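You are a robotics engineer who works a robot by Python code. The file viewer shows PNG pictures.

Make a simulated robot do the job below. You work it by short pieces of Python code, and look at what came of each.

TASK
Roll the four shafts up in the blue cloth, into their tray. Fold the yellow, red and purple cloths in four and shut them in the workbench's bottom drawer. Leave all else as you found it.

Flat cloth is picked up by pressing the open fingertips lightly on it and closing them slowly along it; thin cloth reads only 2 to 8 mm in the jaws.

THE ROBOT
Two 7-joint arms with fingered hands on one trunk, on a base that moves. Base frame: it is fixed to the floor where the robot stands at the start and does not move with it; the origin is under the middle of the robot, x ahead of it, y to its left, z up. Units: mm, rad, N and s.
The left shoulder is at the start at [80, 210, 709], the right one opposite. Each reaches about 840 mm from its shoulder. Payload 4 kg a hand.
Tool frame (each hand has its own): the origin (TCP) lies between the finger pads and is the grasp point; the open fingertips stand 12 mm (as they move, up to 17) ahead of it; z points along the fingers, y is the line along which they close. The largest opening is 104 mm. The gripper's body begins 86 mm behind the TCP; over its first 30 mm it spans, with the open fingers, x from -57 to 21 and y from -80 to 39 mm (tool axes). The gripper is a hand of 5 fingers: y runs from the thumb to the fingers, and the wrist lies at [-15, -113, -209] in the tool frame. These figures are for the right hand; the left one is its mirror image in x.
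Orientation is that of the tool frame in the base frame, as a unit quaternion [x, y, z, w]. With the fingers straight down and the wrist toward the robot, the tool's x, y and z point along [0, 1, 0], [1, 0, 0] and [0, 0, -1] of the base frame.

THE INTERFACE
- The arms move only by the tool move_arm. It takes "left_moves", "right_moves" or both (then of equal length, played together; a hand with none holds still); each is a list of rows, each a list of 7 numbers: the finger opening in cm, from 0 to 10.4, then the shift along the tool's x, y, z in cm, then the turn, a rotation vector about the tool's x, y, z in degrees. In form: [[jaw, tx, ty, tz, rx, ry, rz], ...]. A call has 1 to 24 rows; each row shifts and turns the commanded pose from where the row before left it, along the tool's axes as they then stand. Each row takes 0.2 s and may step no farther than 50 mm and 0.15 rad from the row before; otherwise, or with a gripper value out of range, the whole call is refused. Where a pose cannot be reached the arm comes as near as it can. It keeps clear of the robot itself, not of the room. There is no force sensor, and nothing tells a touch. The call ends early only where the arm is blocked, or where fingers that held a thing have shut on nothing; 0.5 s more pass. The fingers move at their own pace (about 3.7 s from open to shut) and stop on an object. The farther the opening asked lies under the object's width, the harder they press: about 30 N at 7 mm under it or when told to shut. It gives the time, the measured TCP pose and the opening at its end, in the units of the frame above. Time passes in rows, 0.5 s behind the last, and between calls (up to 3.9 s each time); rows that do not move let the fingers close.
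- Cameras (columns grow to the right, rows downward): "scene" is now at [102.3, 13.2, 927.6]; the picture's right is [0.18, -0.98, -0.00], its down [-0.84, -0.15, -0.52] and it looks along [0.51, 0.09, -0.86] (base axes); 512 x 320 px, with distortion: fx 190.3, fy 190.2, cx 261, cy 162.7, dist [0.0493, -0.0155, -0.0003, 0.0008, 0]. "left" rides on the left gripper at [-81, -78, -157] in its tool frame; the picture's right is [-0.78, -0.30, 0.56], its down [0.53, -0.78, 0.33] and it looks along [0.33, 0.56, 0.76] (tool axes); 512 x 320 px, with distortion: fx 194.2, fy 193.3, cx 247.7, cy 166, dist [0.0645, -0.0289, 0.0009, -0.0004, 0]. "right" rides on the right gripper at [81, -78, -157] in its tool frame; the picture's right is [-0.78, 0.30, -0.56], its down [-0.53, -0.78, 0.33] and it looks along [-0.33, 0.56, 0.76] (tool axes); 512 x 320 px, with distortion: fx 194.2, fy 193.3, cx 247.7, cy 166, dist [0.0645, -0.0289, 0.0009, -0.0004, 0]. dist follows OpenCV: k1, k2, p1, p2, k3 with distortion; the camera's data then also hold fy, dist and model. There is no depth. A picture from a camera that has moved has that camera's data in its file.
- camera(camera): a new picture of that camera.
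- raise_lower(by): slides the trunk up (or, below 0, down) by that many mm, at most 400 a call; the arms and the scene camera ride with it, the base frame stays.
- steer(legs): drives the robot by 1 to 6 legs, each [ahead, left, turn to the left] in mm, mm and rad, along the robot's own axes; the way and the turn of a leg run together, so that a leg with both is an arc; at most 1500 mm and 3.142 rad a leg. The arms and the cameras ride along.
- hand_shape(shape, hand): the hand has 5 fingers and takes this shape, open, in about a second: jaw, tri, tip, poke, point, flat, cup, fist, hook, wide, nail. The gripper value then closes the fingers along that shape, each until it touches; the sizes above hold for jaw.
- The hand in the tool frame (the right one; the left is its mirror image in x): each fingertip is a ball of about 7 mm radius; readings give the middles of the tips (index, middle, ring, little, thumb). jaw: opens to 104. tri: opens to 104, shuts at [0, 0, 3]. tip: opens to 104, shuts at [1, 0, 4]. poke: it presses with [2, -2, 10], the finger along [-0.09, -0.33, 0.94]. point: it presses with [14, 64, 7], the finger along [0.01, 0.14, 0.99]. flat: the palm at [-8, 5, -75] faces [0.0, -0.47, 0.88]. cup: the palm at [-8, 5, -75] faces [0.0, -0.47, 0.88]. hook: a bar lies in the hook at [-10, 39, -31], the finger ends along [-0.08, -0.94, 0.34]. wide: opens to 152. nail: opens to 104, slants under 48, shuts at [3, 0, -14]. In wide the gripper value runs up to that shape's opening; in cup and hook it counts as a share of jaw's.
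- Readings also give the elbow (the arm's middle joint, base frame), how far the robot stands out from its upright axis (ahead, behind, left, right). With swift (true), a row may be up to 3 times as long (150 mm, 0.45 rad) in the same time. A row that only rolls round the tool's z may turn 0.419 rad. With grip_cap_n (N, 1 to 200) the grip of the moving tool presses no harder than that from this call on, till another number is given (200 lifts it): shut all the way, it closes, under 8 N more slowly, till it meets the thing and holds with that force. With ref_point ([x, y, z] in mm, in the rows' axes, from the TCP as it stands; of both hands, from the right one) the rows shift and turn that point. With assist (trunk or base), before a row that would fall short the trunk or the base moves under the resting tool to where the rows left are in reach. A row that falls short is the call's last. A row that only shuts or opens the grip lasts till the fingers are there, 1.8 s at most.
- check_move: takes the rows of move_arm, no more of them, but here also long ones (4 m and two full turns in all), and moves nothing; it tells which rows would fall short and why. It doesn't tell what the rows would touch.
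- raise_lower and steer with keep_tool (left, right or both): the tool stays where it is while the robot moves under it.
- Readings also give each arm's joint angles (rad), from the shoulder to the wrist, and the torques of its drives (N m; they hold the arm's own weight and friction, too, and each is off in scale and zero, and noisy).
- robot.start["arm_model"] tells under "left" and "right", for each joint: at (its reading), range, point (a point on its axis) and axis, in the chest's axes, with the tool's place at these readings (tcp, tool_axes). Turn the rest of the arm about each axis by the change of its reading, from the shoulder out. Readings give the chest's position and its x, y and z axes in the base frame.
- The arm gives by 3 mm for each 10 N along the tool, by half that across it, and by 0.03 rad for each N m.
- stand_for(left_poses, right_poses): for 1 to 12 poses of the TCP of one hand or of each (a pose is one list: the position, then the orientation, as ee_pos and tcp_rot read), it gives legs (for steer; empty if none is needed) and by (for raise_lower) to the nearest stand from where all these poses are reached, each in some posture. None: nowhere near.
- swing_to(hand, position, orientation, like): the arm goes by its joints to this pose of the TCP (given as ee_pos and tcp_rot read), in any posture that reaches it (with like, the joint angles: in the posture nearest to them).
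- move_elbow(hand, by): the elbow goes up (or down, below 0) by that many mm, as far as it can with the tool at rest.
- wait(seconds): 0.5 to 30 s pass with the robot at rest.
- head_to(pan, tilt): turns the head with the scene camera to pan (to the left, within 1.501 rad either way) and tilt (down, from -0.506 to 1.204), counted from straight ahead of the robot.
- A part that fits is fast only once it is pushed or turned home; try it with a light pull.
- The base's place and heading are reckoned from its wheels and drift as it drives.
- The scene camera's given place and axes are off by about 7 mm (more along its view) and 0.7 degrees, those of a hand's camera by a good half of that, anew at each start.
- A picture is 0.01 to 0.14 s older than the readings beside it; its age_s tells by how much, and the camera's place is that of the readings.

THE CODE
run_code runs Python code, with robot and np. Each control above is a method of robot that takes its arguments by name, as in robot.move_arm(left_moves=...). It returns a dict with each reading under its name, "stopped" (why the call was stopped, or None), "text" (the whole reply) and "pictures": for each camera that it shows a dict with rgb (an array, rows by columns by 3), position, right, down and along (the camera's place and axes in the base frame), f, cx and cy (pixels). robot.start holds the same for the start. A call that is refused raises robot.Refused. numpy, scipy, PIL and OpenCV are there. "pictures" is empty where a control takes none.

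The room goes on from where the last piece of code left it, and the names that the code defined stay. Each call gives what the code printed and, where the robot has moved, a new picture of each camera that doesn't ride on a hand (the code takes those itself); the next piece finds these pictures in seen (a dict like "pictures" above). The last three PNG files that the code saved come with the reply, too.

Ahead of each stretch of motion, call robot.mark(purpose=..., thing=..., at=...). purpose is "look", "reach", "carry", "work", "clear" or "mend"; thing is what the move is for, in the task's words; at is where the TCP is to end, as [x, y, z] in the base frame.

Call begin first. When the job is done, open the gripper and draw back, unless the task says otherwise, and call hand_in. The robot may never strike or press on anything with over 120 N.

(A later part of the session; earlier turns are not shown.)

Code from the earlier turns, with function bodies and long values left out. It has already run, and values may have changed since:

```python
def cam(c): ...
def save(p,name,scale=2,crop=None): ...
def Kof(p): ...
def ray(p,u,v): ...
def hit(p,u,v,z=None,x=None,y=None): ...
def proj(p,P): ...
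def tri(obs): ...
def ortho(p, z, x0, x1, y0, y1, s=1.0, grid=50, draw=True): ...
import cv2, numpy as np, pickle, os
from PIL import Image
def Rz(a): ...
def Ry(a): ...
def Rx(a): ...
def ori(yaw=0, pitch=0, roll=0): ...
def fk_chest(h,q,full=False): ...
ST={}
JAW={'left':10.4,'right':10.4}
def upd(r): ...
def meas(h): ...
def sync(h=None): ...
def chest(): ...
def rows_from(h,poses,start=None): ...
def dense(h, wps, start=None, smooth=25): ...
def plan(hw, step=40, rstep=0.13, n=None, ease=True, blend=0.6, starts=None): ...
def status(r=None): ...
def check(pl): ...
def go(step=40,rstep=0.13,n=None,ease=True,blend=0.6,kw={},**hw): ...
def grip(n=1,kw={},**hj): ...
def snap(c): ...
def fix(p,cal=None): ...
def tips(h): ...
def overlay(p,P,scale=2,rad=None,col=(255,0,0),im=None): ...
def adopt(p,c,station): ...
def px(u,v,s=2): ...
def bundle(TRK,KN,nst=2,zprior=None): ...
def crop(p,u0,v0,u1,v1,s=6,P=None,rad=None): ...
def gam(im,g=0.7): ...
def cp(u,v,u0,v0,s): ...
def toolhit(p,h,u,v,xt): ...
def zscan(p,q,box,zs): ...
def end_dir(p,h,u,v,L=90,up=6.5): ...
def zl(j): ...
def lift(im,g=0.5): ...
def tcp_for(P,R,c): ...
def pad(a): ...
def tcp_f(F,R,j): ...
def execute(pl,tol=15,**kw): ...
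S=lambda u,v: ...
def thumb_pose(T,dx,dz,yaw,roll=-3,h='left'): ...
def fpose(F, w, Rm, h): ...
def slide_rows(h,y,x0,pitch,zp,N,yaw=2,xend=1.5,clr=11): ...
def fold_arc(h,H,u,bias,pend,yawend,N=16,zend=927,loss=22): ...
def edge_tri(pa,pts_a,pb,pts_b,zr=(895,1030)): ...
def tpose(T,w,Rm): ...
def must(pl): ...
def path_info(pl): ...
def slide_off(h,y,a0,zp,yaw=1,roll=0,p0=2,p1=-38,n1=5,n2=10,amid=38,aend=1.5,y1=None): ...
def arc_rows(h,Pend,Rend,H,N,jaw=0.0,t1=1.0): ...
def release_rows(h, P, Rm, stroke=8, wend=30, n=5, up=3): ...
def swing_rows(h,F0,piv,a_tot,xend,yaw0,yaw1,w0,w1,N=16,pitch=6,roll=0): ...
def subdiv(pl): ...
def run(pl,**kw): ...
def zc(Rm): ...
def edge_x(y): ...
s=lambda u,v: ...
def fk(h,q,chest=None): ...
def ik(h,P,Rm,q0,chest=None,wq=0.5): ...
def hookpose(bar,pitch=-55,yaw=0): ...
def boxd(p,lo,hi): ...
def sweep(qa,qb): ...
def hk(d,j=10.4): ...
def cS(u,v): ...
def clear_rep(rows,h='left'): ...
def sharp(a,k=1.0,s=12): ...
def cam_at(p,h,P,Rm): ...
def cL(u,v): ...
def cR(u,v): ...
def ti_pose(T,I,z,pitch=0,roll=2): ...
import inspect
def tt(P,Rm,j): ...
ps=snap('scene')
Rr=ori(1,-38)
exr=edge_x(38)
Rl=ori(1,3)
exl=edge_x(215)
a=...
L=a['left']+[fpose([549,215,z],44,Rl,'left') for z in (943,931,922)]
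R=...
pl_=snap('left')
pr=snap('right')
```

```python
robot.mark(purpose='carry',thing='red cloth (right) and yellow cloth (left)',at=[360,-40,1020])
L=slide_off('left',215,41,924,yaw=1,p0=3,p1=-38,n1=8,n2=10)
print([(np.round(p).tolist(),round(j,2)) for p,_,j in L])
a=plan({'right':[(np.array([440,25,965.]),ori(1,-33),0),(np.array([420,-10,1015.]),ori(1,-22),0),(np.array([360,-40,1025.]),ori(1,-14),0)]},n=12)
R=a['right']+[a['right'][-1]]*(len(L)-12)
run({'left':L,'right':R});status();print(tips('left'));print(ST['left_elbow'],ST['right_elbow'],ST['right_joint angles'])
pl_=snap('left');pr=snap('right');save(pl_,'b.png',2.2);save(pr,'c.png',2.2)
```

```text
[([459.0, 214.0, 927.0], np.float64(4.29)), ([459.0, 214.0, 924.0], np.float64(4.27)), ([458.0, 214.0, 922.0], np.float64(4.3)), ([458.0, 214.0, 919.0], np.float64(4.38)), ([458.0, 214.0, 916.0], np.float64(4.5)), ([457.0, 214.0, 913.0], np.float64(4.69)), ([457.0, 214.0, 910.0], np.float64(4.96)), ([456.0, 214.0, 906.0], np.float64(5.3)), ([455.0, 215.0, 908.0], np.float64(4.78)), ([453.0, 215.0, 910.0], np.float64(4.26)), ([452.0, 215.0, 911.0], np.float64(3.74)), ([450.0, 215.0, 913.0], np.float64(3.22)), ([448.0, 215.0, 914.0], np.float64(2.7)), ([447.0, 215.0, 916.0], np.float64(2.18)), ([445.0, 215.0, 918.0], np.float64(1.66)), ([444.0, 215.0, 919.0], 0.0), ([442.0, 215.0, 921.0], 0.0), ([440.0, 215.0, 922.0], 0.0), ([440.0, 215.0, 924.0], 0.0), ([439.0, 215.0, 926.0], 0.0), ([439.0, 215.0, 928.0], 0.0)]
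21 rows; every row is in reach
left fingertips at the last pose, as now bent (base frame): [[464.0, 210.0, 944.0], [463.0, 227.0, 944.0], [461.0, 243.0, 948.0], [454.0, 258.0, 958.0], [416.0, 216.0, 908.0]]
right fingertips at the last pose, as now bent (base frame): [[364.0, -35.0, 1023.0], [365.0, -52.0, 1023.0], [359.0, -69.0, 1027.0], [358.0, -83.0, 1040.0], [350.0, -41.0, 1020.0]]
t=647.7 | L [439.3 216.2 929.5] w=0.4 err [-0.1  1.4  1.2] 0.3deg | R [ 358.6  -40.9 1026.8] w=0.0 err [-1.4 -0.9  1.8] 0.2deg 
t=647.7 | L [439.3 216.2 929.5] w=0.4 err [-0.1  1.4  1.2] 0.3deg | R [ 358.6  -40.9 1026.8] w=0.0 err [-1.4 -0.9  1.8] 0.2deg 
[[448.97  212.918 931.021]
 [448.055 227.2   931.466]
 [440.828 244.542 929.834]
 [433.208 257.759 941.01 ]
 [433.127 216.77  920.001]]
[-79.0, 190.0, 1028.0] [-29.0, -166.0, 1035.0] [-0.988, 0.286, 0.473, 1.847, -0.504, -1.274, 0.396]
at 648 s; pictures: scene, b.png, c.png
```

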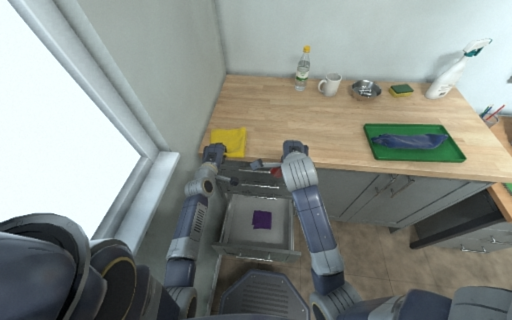

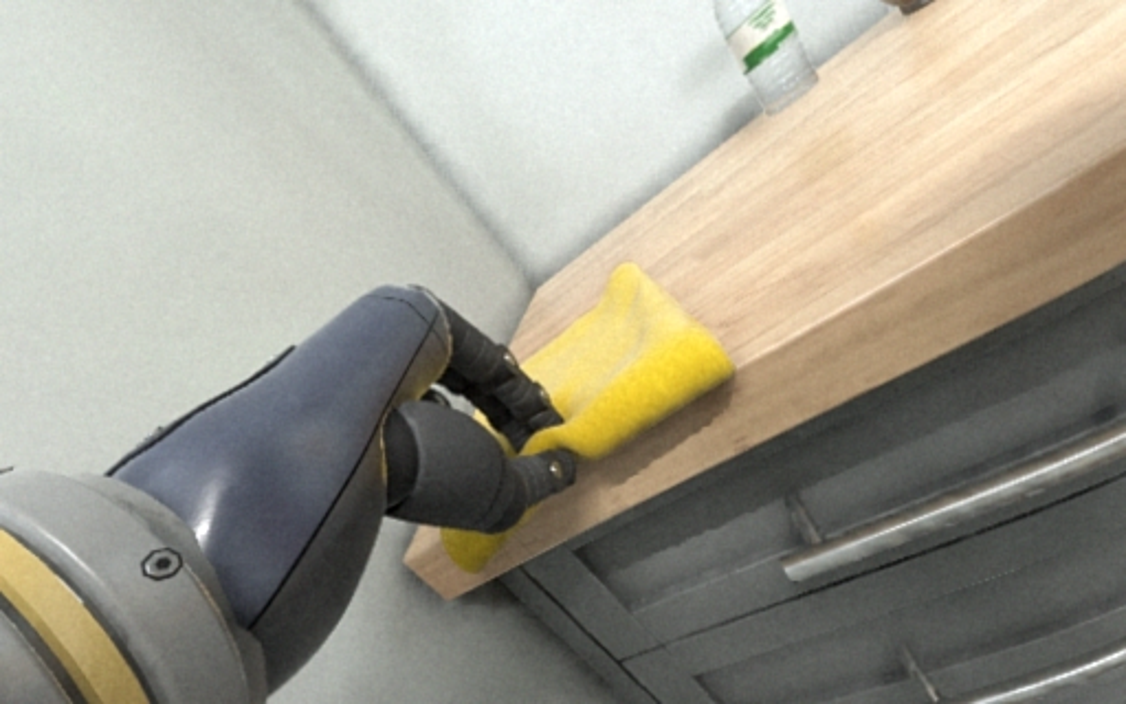

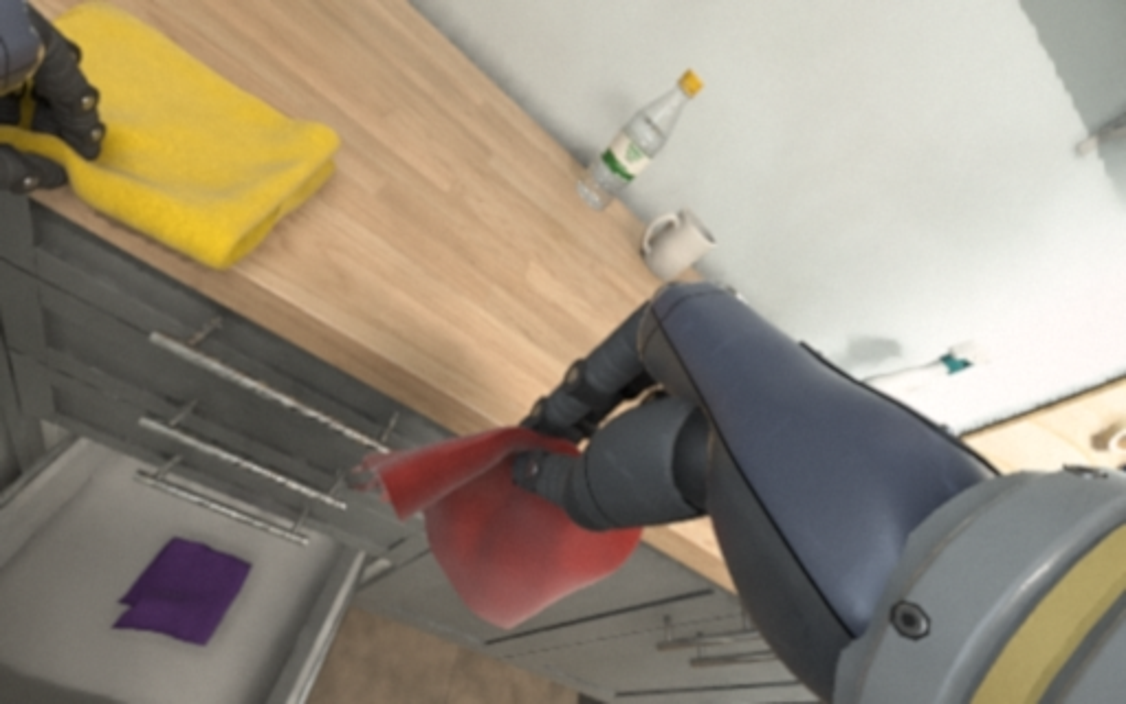

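```python
robot.mark(purpose='carry',thing='yellow cloth',at=[355,182,1040])
pl=plan({'left':[(np.array([440,212,975.]),ori(1,-33),0),(np.array([420,200,1035.]),ori(1,-22),0),(np.array([355,182,1045.]),ori(1,-14),0)]},n=11)
run(pl);status();print(ST['left_elbow'],ST['left_joint angles'])
ps=snap('scene');pl_=snap('left');pr=snap('right');save(pl_,'b.png',2.2);save(pr,'c.png',2.2);Image.fromarray(crop(ps,170,110,350,260,6)).save('a.png')
```

```text
11 rows; every row is in reach
left fingertips at the last pose, as now bent (base frame): [[364.0, 180.0, 1043.0], [362.0, 194.0, 1044.0], [355.0, 211.0, 1045.0], [353.0, 224.0, 1058.0], [344.0, 182.0, 1039.0]]
t=651.2 | L [ 353.8  182.9 1046.1] w=0.0 err [-1.2  0.9  1.1] 0.3deg | R [ 358.6  -40.8 1026.7] w=0.0 err [-1.4 -0.8  1.7] 0.2deg 
t=651.2 | L [ 353.8  182.9 1046.1] w=0.0 err [-1.2  0.9  1.1] 0.3deg | R [ 358.6  -40.8 1026.7] w=0.0 err [-1.4 -0.8  1.7] 0.2deg 
[-40.0, 198.0, 1028.0] [0.129, 0.131, -0.131, 2.077, -0.007, -1.311, 0.03]
at 653 s; pictures: scene, b.png, c.png, a.png
```

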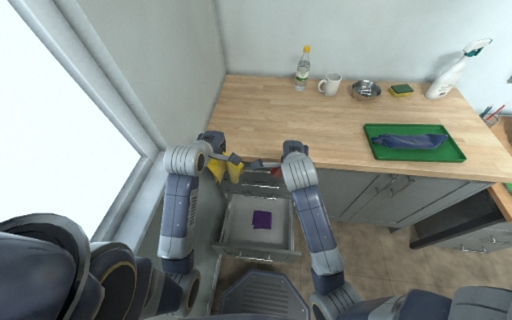

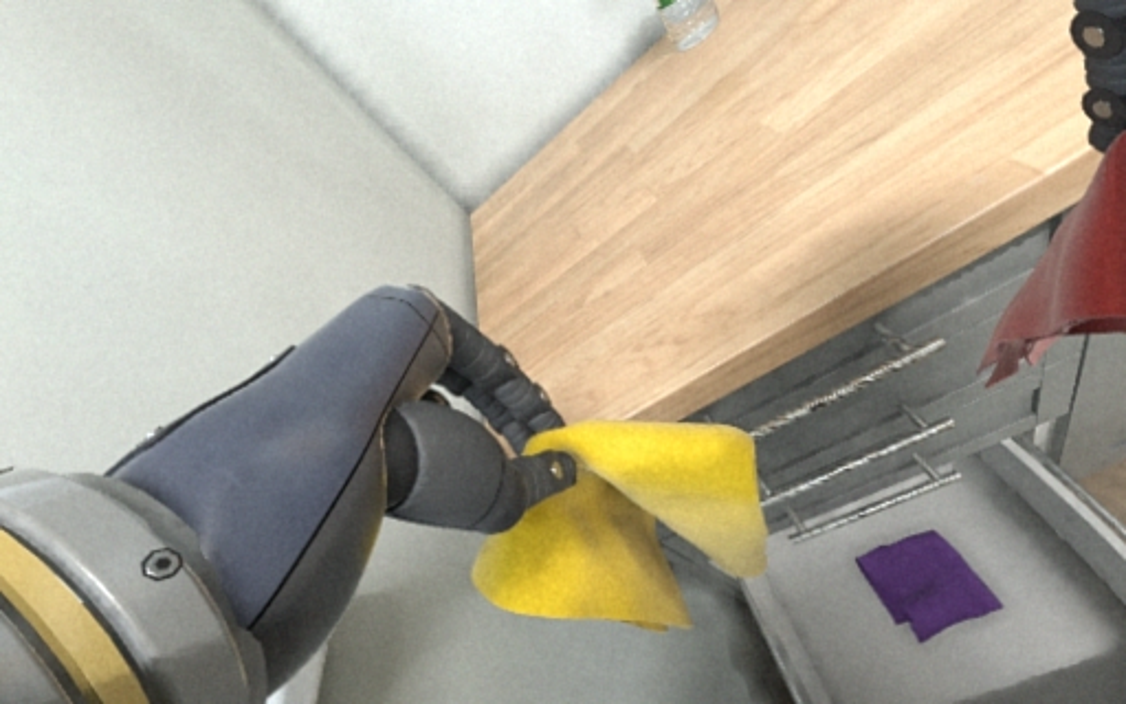

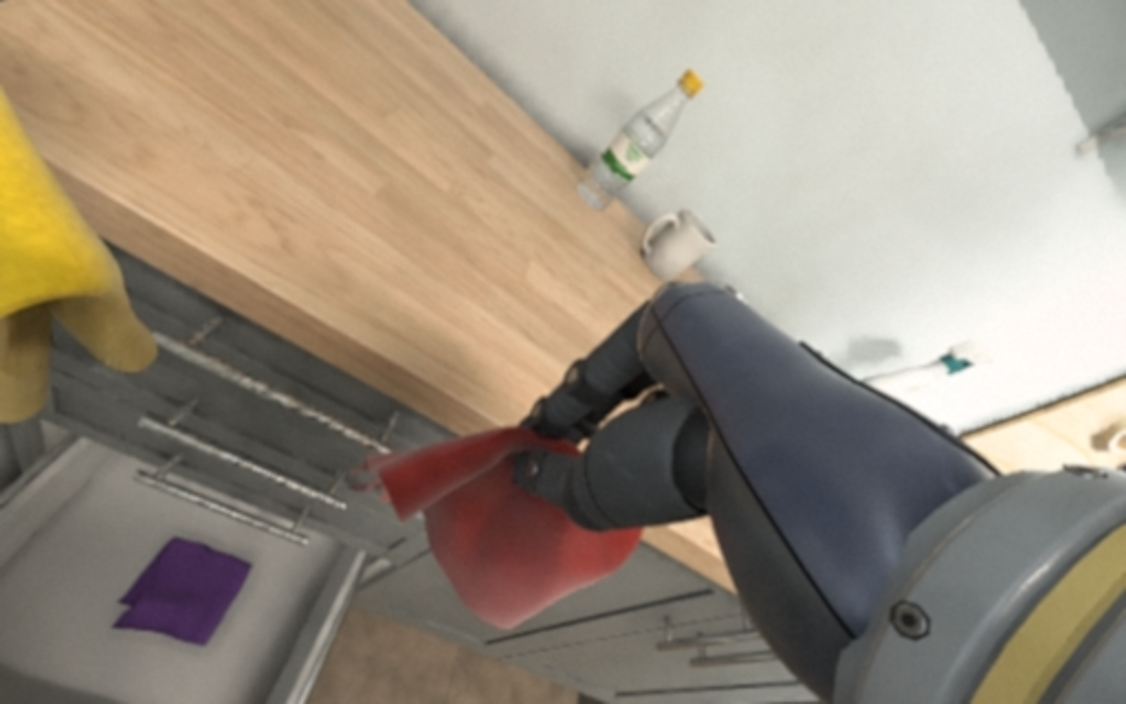

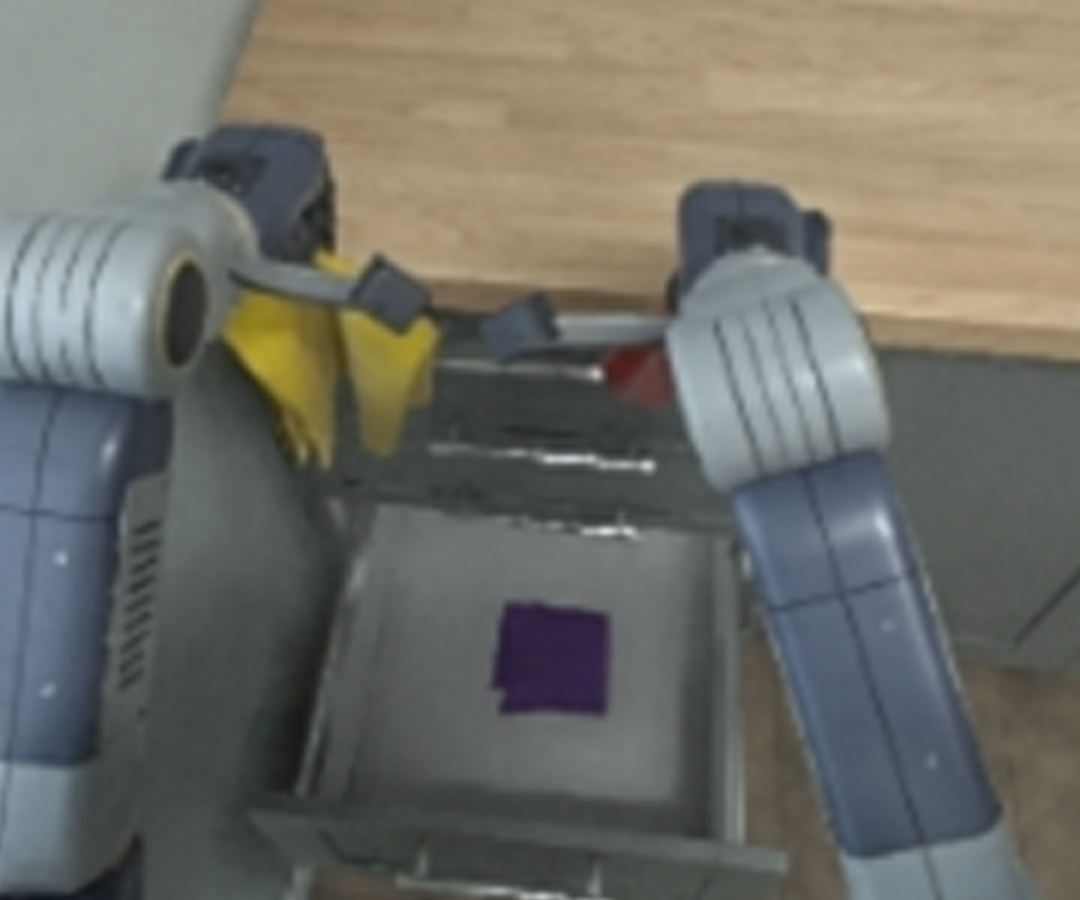

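```python
def S(u,v):return (170+u/6,110+v/6)
def tri2(*o):
    try: return tri(list(o))
    except Exception as e: return e
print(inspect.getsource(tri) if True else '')
```

```text
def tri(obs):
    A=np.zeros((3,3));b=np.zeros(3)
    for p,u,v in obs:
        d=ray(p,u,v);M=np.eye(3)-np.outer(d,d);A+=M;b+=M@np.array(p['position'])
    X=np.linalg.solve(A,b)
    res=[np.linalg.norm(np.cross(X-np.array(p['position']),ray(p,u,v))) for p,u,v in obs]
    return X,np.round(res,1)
at 653 s; pictures: none, as the robot has not moved
```

```python
s=2.2
for n,o in {'Y fold right end':[(pl_,748/s,437/s),(ps,*S(435,325))],
 'Y tail right (low)':[(pl_,752/s,575/s),(ps,*S(385,455)),(pr,10/s,420/s)],
 'Y tail left':[(pl_,690/s,628/s),(ps,*S(325,468))],
 'Y tail right (upper half)':[(pl_,765/s,520/s),(ps,*S(425,400)),(pr,145/s,368/s)],
 'R tail left':[(pl_,988/s,383/s),(pr,345/s,480/s)],
 'R fold left':[(pr,402/s,518/s),(ps,*S(660,405))],
 }.items():
    X,res=tri(o);print(n,np.round(X),res)
```

```text
Y fold right end [ 327.  109. 1026.] [1.3 1.3]
Y tail right (low) [343. 166. 834.] [4.8 2.2 4.1]
Y tail left [308. 199. 880.] [8.2 8.2]
Y tail right (upper half) [359. 130. 894.] [13.4  3.  16.4]
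R tail left [356.  13. 921.] [0.6 0.6]
R fold left [351. -25. 924.] [2.4 2.4]
at 653 s; pictures: none, as the robot has not moved
```

```python
robot.mark(purpose='carry',thing='yellow cloth and red cloth',at=[354,183,556])
upd(robot.raise_lower(by=-400));upd(robot.raise_lower(by=-90));sync();status();print(ST['chest position'],ST['left_elbow'],ST['right_elbow'],JAW)
ps=snap('scene');pl_=snap('left');pr=snap('right');save(pl_,'b.png',2.2);save(pr,'c.png',2.2);Image.fromarray(crop(ps,160,110,360,270,5)).save('a.png')
```

```text
t=661.2 | L [352.8 182.9 556.2] w=0.0 err [0. 0. 0.] 0.0deg | R [358.3 -40.7 537.9] w=0.0 err [0. 0. 0.] 0.0deg 
[-137.2, -16.7, 837.5] [-40.0, 201.0, 538.0] [-29.0, -164.0, 545.0] {'left': 0.0, 'right': 0.0}
at 663 s; pictures: scene, b.png, c.png, a.png
```

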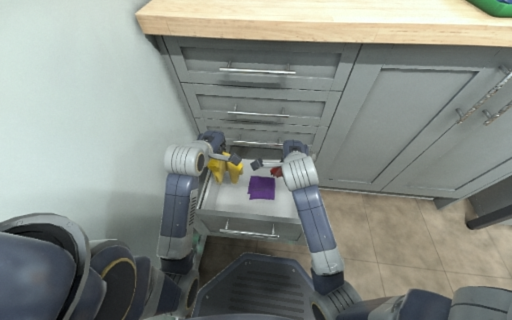

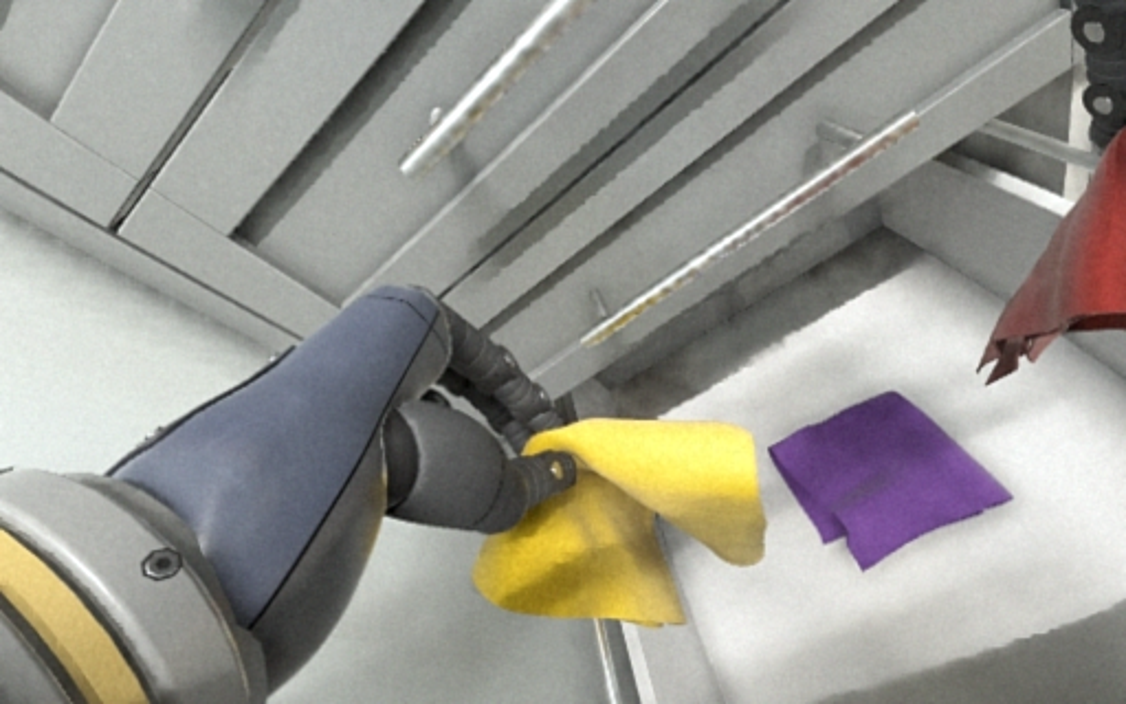

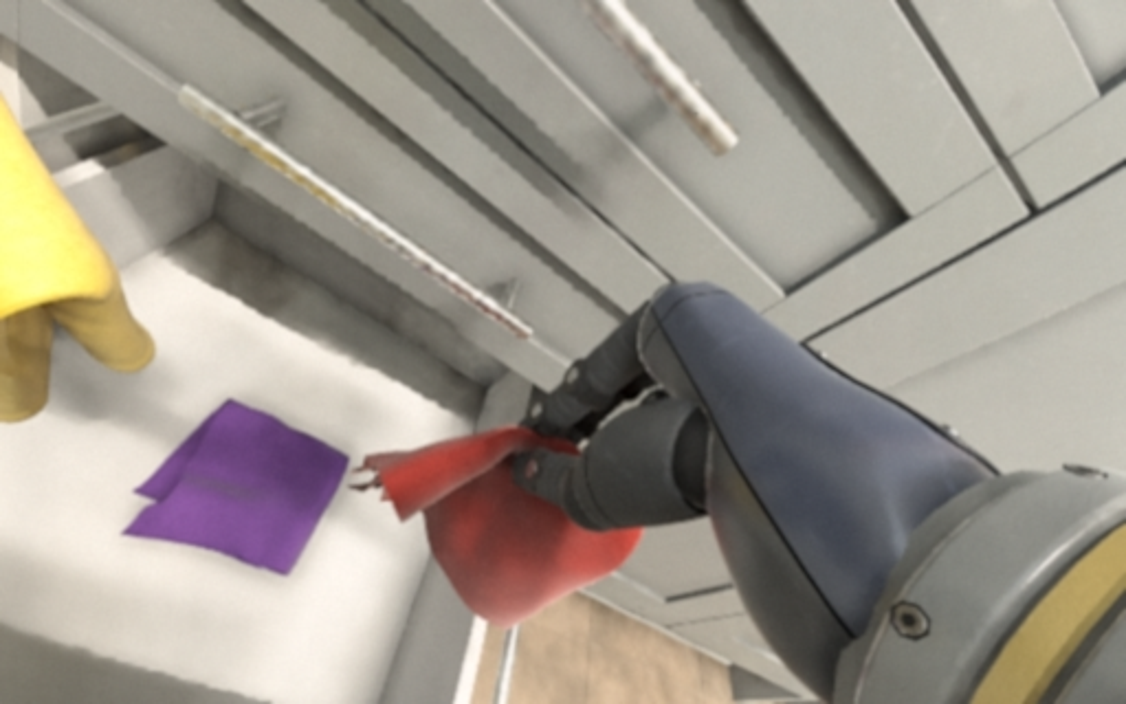

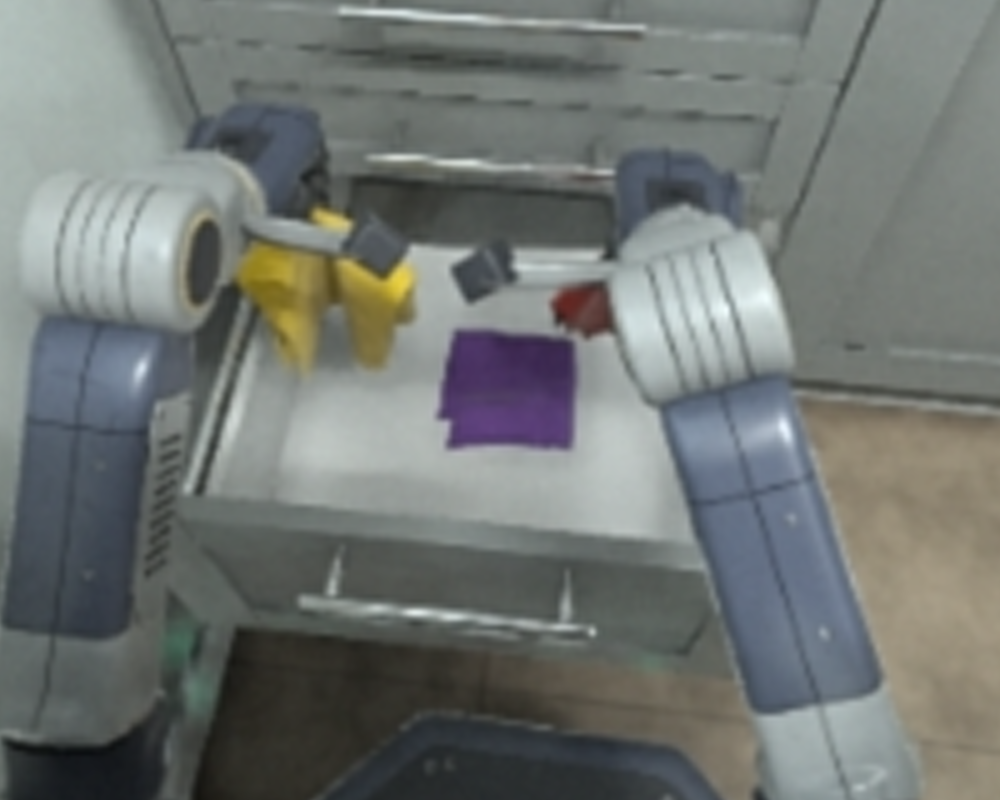

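```python
def front_clear(rows,h):
    out=[]
    for P,Rm,_ in rows:
        pts=[((0,-20,-5),8),((0,-45,-35),14),((0,-58,-70),14),((0,-80,-86),0),((0,-80,-116),0),((0,-78,-157),25),((0,-113,-209),45),((0,-90,-160),30)]
        ds=[]
        for v,r in pts:
            X=P+Rm@np.array(v,float)
            ds.append(np.hypot(max(X[0]-196,180-X[0],0),max(X[2]-441,0))-r)
        out.append(round(min(ds)))
    return out
A=lambda x,y,z,p,j=0,yaw=1:(np.array([x,y,z],float),ori(yaw,p),j)
pl=plan({'left':[A(305,181,460,0),A(275,180,402,11)],'right':[A(305,-42,430,3),A(272,-42,345,16)]},n=10)
for h in pl: clear_rep(pl[h],h);print(front_clear(pl[h],h))
r=check(pl)
```

```text
[348, 183, 547] 0 220 101 | [339, 182, 528] 0 219 91 | [329, 182, 509] 0 217 86 | [320, 182, 490] 0 213 87 | [311, 181, 472] 0 207 92 | [302, 181, 455] 0 201 99 | [294, 181, 439] 0 194 105 | [287, 180, 424] 0 187 113 | [279, 180, 409] 0 179 119 | [275, 180, 402] 0 174 123 | 
[150, 132, 115, 97, 80, 65, 53, 41, 32, 28]
[353, -41, 527] 0 211 82 | [343, -41, 506] 0 207 75 | [332, -41, 485] 0 202 75 | [322, -42, 464] 0 195 82 | [312, -42, 443] 0 187 90 | [302, -42, 422] 0 177 101 | [293, -42, 400] 0 166 110 | [285, -42, 378] 0 153 122 | [276, -42, 356] 0 138 137 | [272, -42, 345] 0 130 143 | 
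[139, 120, 101, 83, 67, 52, 43, 34, 27, 24]
10 rows; every row is in reach
left fingertips at the last pose, as now bent (base frame): [[283.0, 177.0, 396.0], [282.0, 191.0, 397.0], [276.0, 208.0, 400.0], [280.0, 222.0, 413.0], [263.0, 180.0, 400.0]]
right fingertips at the last pose, as now bent (base frame): [[275.0, -36.0, 339.0], [276.0, -53.0, 337.0], [273.0, -70.0, 344.0], [279.0, -84.0, 356.0], [262.0, -43.0, 343.0]]
at 663 s; pictures: scene
```

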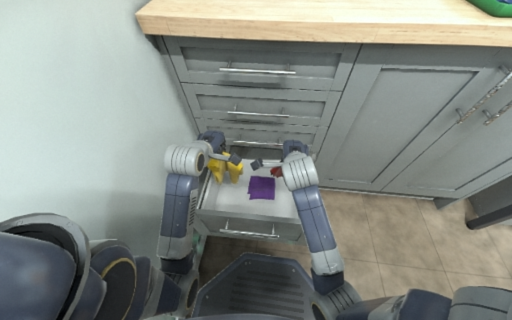

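```python
robot.mark(purpose='carry',thing='yellow cloth and red cloth',at=[275,180,402])
run(pl);status();print(ST['chest position'],ST['left_elbow'],ST['right_elbow'],ST['left_joint angles'],ST['right_joint angles'])
ps=snap('scene');pl_=snap('left');pr=snap('right');save(pl_,'b.png',2.2);save(pr,'c.png',2.2);Image.fromarray(crop(ps,160,110,360,270,5)).save('a.png')
```

```text
10 rows; every row is in reach
left fingertips at the last pose, as now bent (base frame): [[283.0, 177.0, 396.0], [282.0, 191.0, 397.0], [276.0, 208.0, 400.0], [280.0, 222.0, 413.0], [263.0, 180.0, 400.0]]
right fingertips at the last pose, as now bent (base frame): [[275.0, -36.0, 339.0], [276.0, -53.0, 337.0], [273.0, -70.0, 344.0], [279.0, -84.0, 356.0], [262.0, -43.0, 343.0]]
t=665.8 | L [274.8 180.3 401.6] w=0.0 err [-0.2  0.3 -0.4] 0.1deg | R [271.9 -42.8 343.5] w=0.0 err [-0.1 -0.8 -1.5] 0.3deg 
t=665.8 | L [274.8 180.3 401.6] w=0.0 err [-0.2  0.3 -0.4] 0.1deg | R [271.9 -42.8 343.5] w=0.0 err [-0.1 -0.8 -1.5] 0.3deg 
[-137.3, -16.8, 837.5] [-84.0, 192.0, 538.0] [-46.0, -192.0, 539.0] [0.197, -0.019, -0.19, 1.831, -0.01, -1.36, 0.012] [-0.967, 0.178, 0.499, 1.473, -0.248, -1.302, 0.468]
at 667 s; pictures: scene, b.png, c.png, a.png
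```

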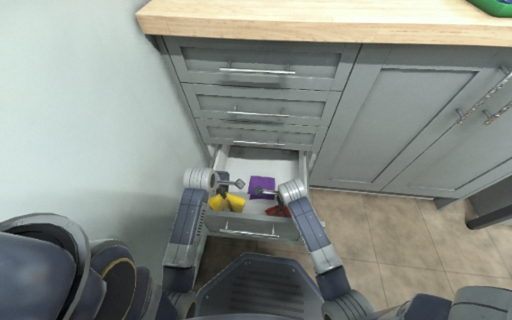

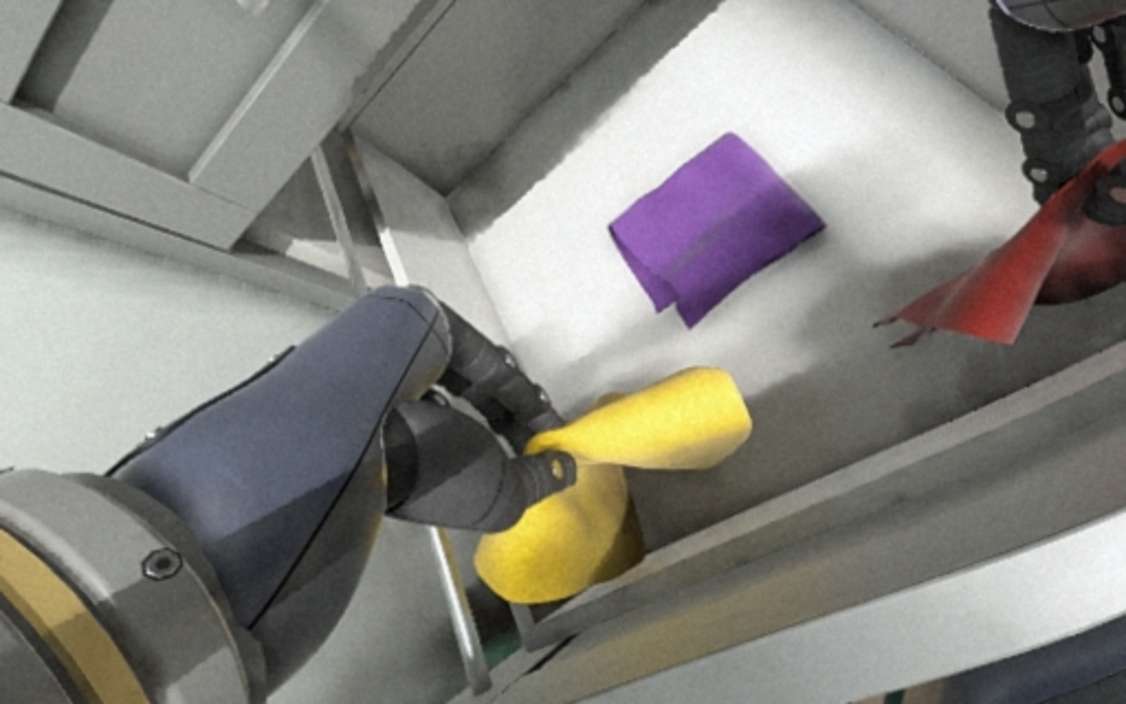

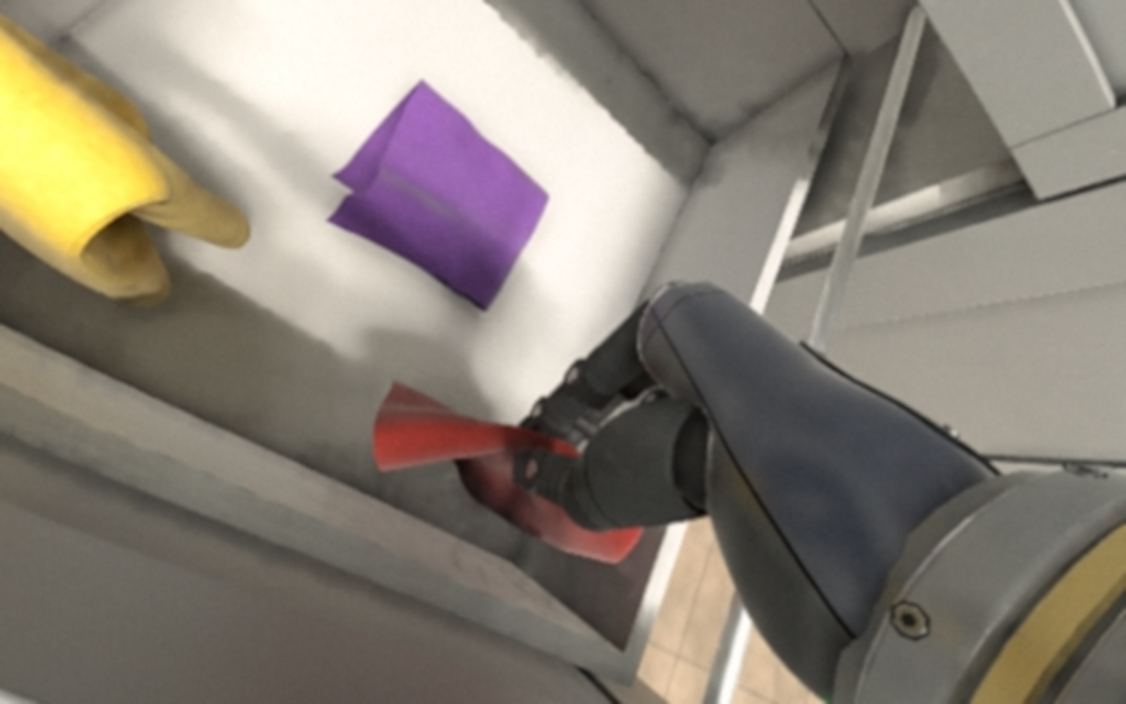

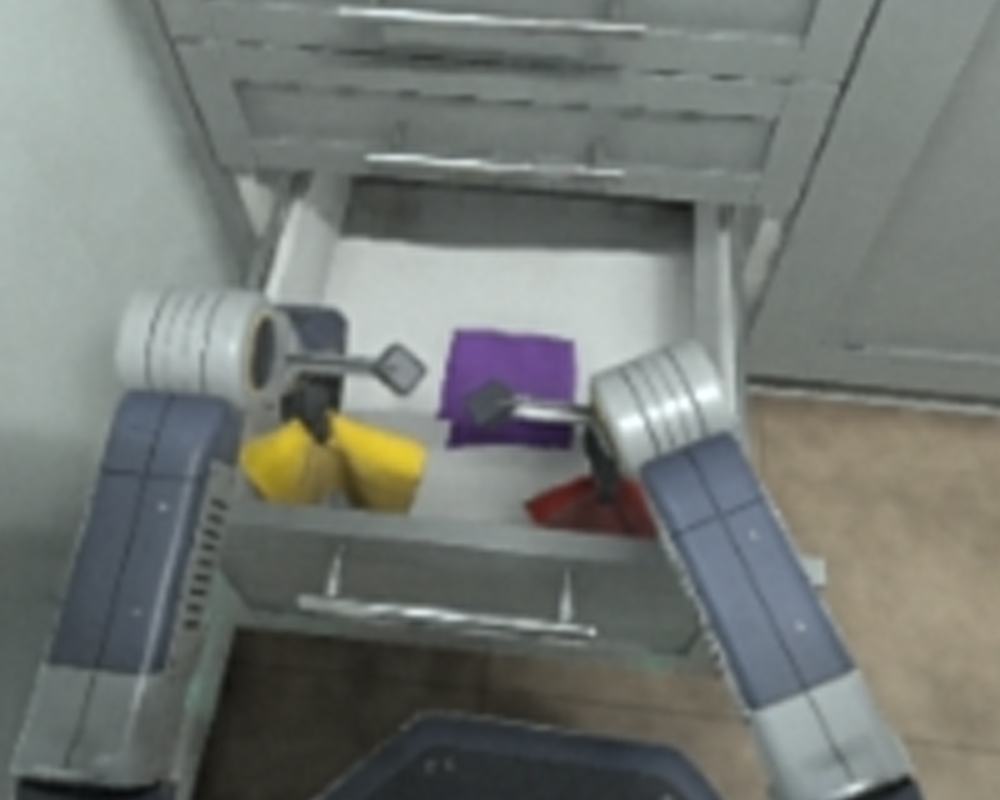

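```python
def on_sphere(p,u,v,C,r):
    d=ray(p,u,v);o=np.array(p['position'])-C;b=o@d;c=o@o-r*r;D=b*b-c
    if D<0: return None
    return [np.round(np.array(p['position'])+d*t) for t in (-b-np.sqrt(D),-b+np.sqrt(D))]
CL=np.array(ST['left_ee_pos']);CR=np.array(ST['right_ee_pos'])
for n,(p,u,v,C,r) in {'Y far tail':(pr,243,243,CL,175),'Y near tail':(pr,158,302,CL,175),'Y fold end':(pr,80,255,CL,85),'R tail L1':(pl_,874,325,CR,128),'R tail L2':(pl_,892,345,CR,128),'R fold L':(pl_,1012,343,CR,70),'R tail L (own)':(pr,395,382,CR,128)}.items():
    print(n,on_sphere(p,u/s,v/s,C,r))
print(tri([(pl_,874/s,325/s),(pr,395/s,382/s)]),tri([(pl_,1012/s,343/s),(pr,381/s,470/s)]))
g=lambda c:np.clip((c/255.)**0.6*255,0,255).astype(np.uint8)
Image.fromarray(g(crop(pr,0,0,150,170,6))).save('a.png');Image.fromarray(g(crop(pl_,200,140,360,290,6))).save('b.png');Image.fromarray(g(crop(pl_,380,40,512,180,7))).save('c.png')
```

```text
Y far tail [array([242.,  42., 503.]), array([298., 123., 238.])]
Y near tail [array([240.,  42., 503.]), array([251., 132., 235.])]
Y fold end None
R tail L1 [array([253.,  60., 417.]), array([280.,  15., 229.])]
R tail L2 [array([246.,  60., 415.]), array([264.,  15., 229.])]
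R fold L [array([234.,  16., 352.]), array([235.,  -5., 298.])]
R tail L (own) [array([249.,  32., 445.]), array([277.,  16., 230.])]
(array([277.57 ,  16.555, 237.034]), array([1.4, 1.4])) (array([233.224,  10.497, 339.212]), array([1.2, 1.2]))
at 667 s; pictures: a.png, b.png, c.png
```

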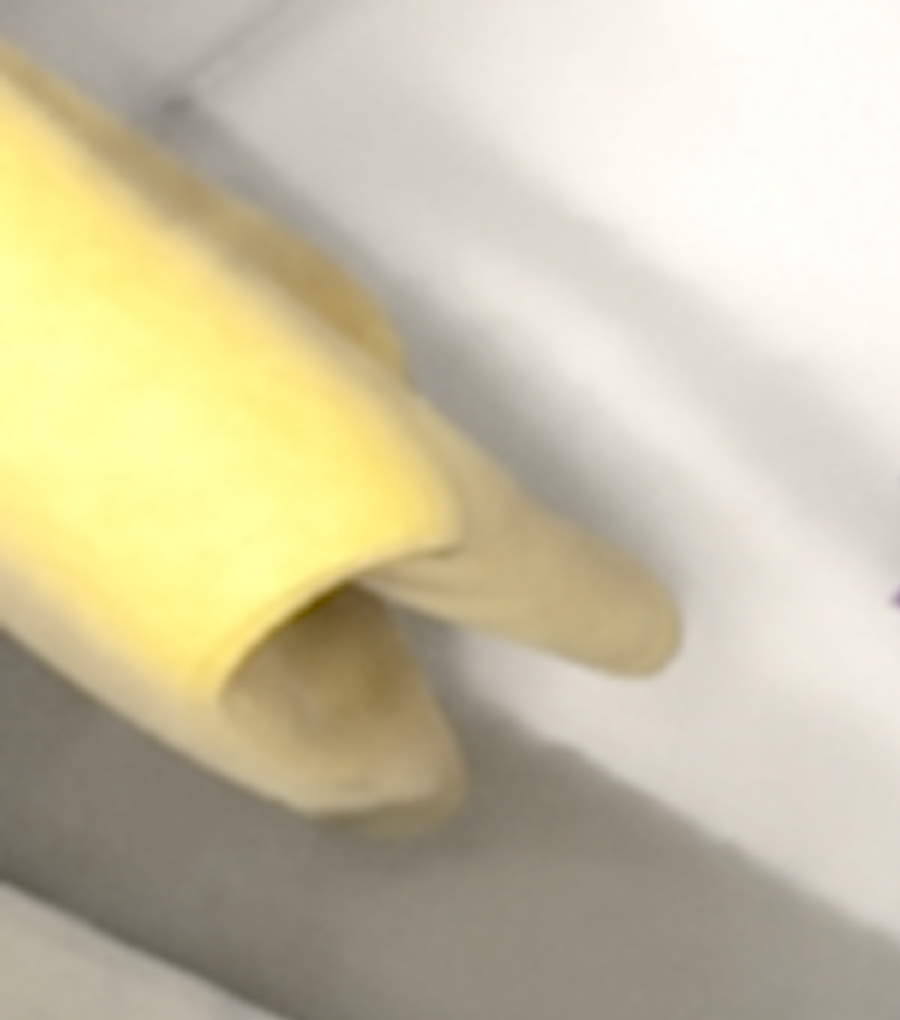

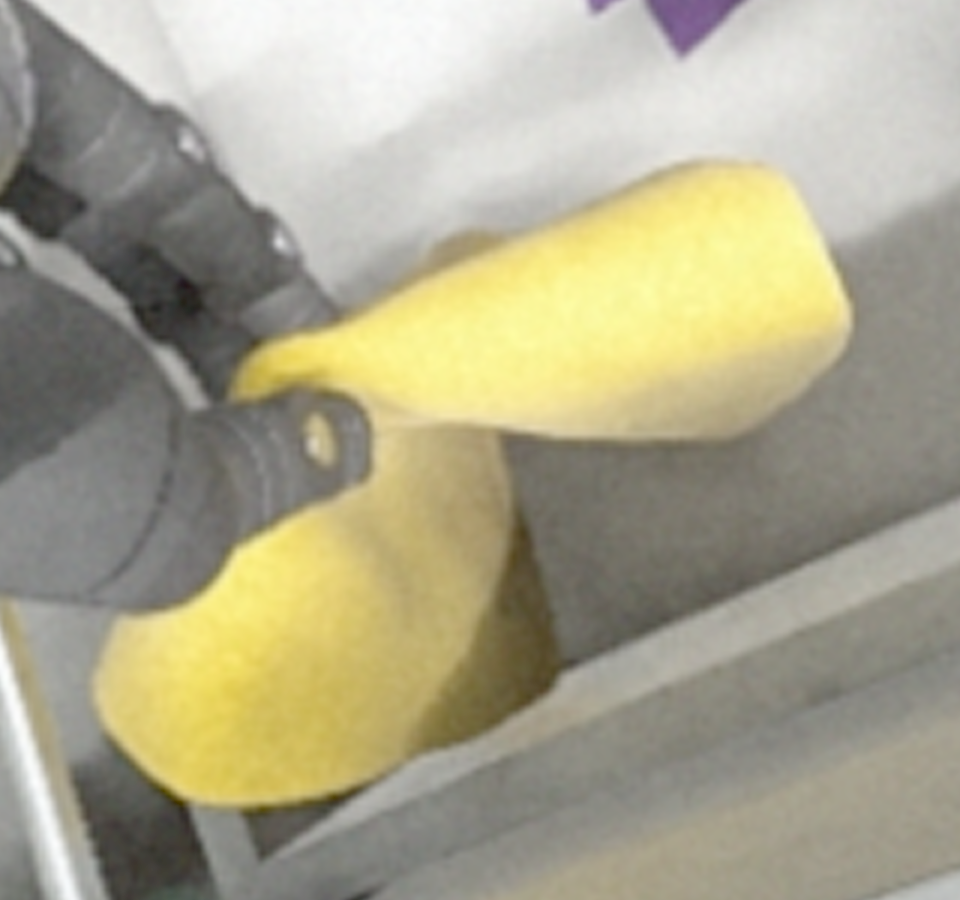

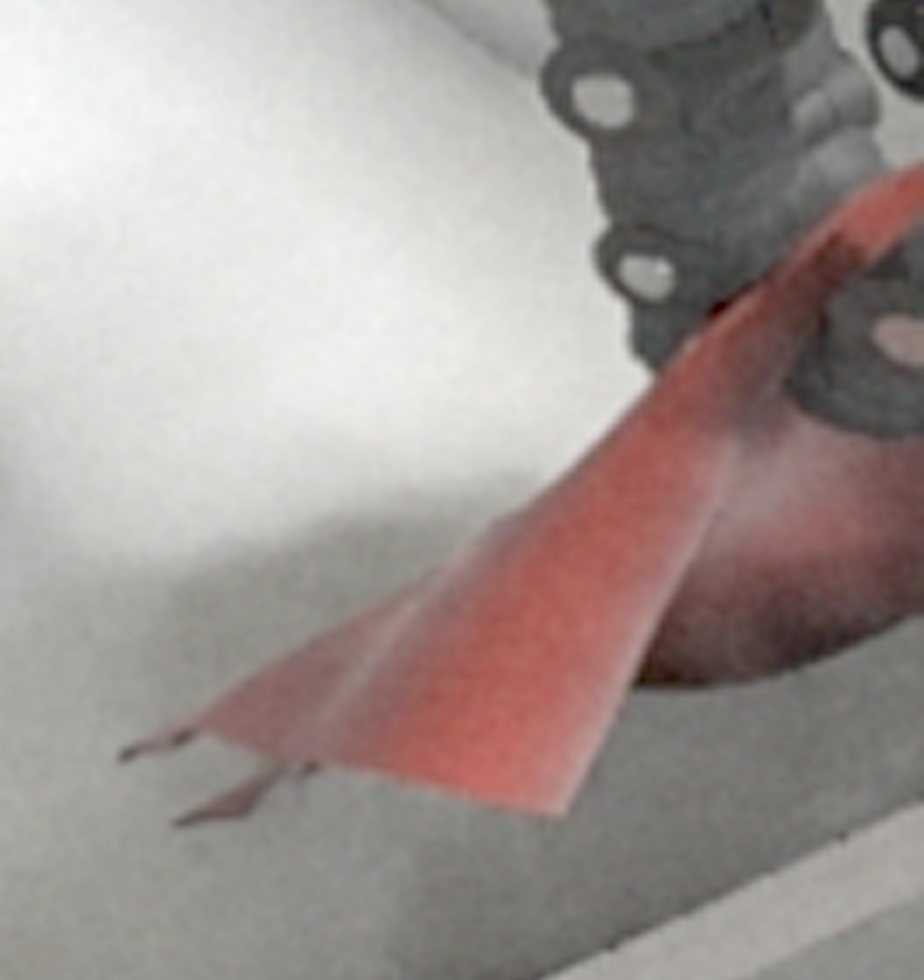

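```python
pl=plan({'left':[A(270,180,380,11),A(298,180,359,12),A(345,181,338,14),A(388,182,306,15)],
         'right':[A(252,-43,322,25),A(272,-43,303,26),A(300,-43,286,26),A(325,-43,264,25)]},n=12)
for h in pl: clear_rep(pl[h],h);print(front_clear(pl[h],h))
run(pl);status();print(ST['chest position'],ST['left_elbow'],ST['right_elbow'],ST['left_joint angles'],ST['right_joint angles'])
ps=snap('scene');pl_=snap('left');pr=snap('right');save(g(pl_['rgb']),'b.png',2.2);save(g(pr['rgb']),'c.png',2.2);Image.fromarray(crop(ps,160,110,360,270,5)).save('a.png')
```

```text
[274, 180, 398] 0 172 125 | [272, 180, 390] 0 167 129 | [274, 180, 382] 0 160 130 | [281, 180, 373] 0 151 127 | [293, 180, 364] 0 141 120 | [308, 180, 355] 0 133 111 | [324, 181, 348] 0 125 99 | [339, 181, 340] 0 119 88 | [353, 181, 331] 0 113 78 | [367, 182, 321] 0 108 69 | [381, 182, 311] 0 104 60 | [388, 182, 306] 0 103 55 | 
[27, 25, 27, 30, 41, 55, 70, 85, 98, 107, 117, 122]
[268, -42, 341] 0 128 146 | [262, -43, 333] 0 123 150 | [258, -43, 324] 0 116 150 | [261, -43, 316] 0 110 146 | [268, -43, 307] 0 104 139 | [278, -43, 300] 0 99 131 | [287, -43, 294] 0 96 123 | [296, -43, 288] 0 94 116 | [305, -43, 281] 0 91 110 | [313, -43, 275] 0 89 105 | [321, -43, 268] 0 87 100 | [325, -43, 264] 0 86 97 | 
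[23, 21, 21, 25, 33, 43, 52, 61, 70, 76, 82, 85]
12 rows; every row is in reach
left fingertips at the last pose, as now bent (base frame): [[395.0, 180.0, 299.0], [393.0, 194.0, 301.0], [389.0, 210.0, 304.0], [394.0, 224.0, 316.0], [377.0, 181.0, 304.0]]
right fingertips at the last pose, as now bent (base frame): [[327.0, -37.0, 257.0], [328.0, -54.0, 256.0], [326.0, -71.0, 263.0], [333.0, -85.0, 274.0], [314.0, -44.0, 263.0]]
t=669.5 | L [388.1 182.4 305.1] w=0.0 err [ 0.1  0.4 -0.9] 0.3deg | R [325.4 -42.8 262.7] w=0.0 err [ 0.4  0.2 -1.3] 0.4deg 
t=669.5 | L [388.1 182.4 305.1] w=0.0 err [ 0.1  0.4 -0.9] 0.3deg | R [325.4 -42.8 262.7] w=0.0 err [ 0.4  0.2 -1.3] 0.4deg 
[-136.6, -16.6, 837.3] [31.0, 209.0, 551.0] [27.0, -135.0, 564.0] [0.141, 0.372, -0.201, 1.096, 0.049, -1.075, 0.059] [-0.733, 0.485, 0.581, 0.871, -0.326, -1.094, 0.279]
at 670 s; pictures: scene, b.png, c.png, a.png
```

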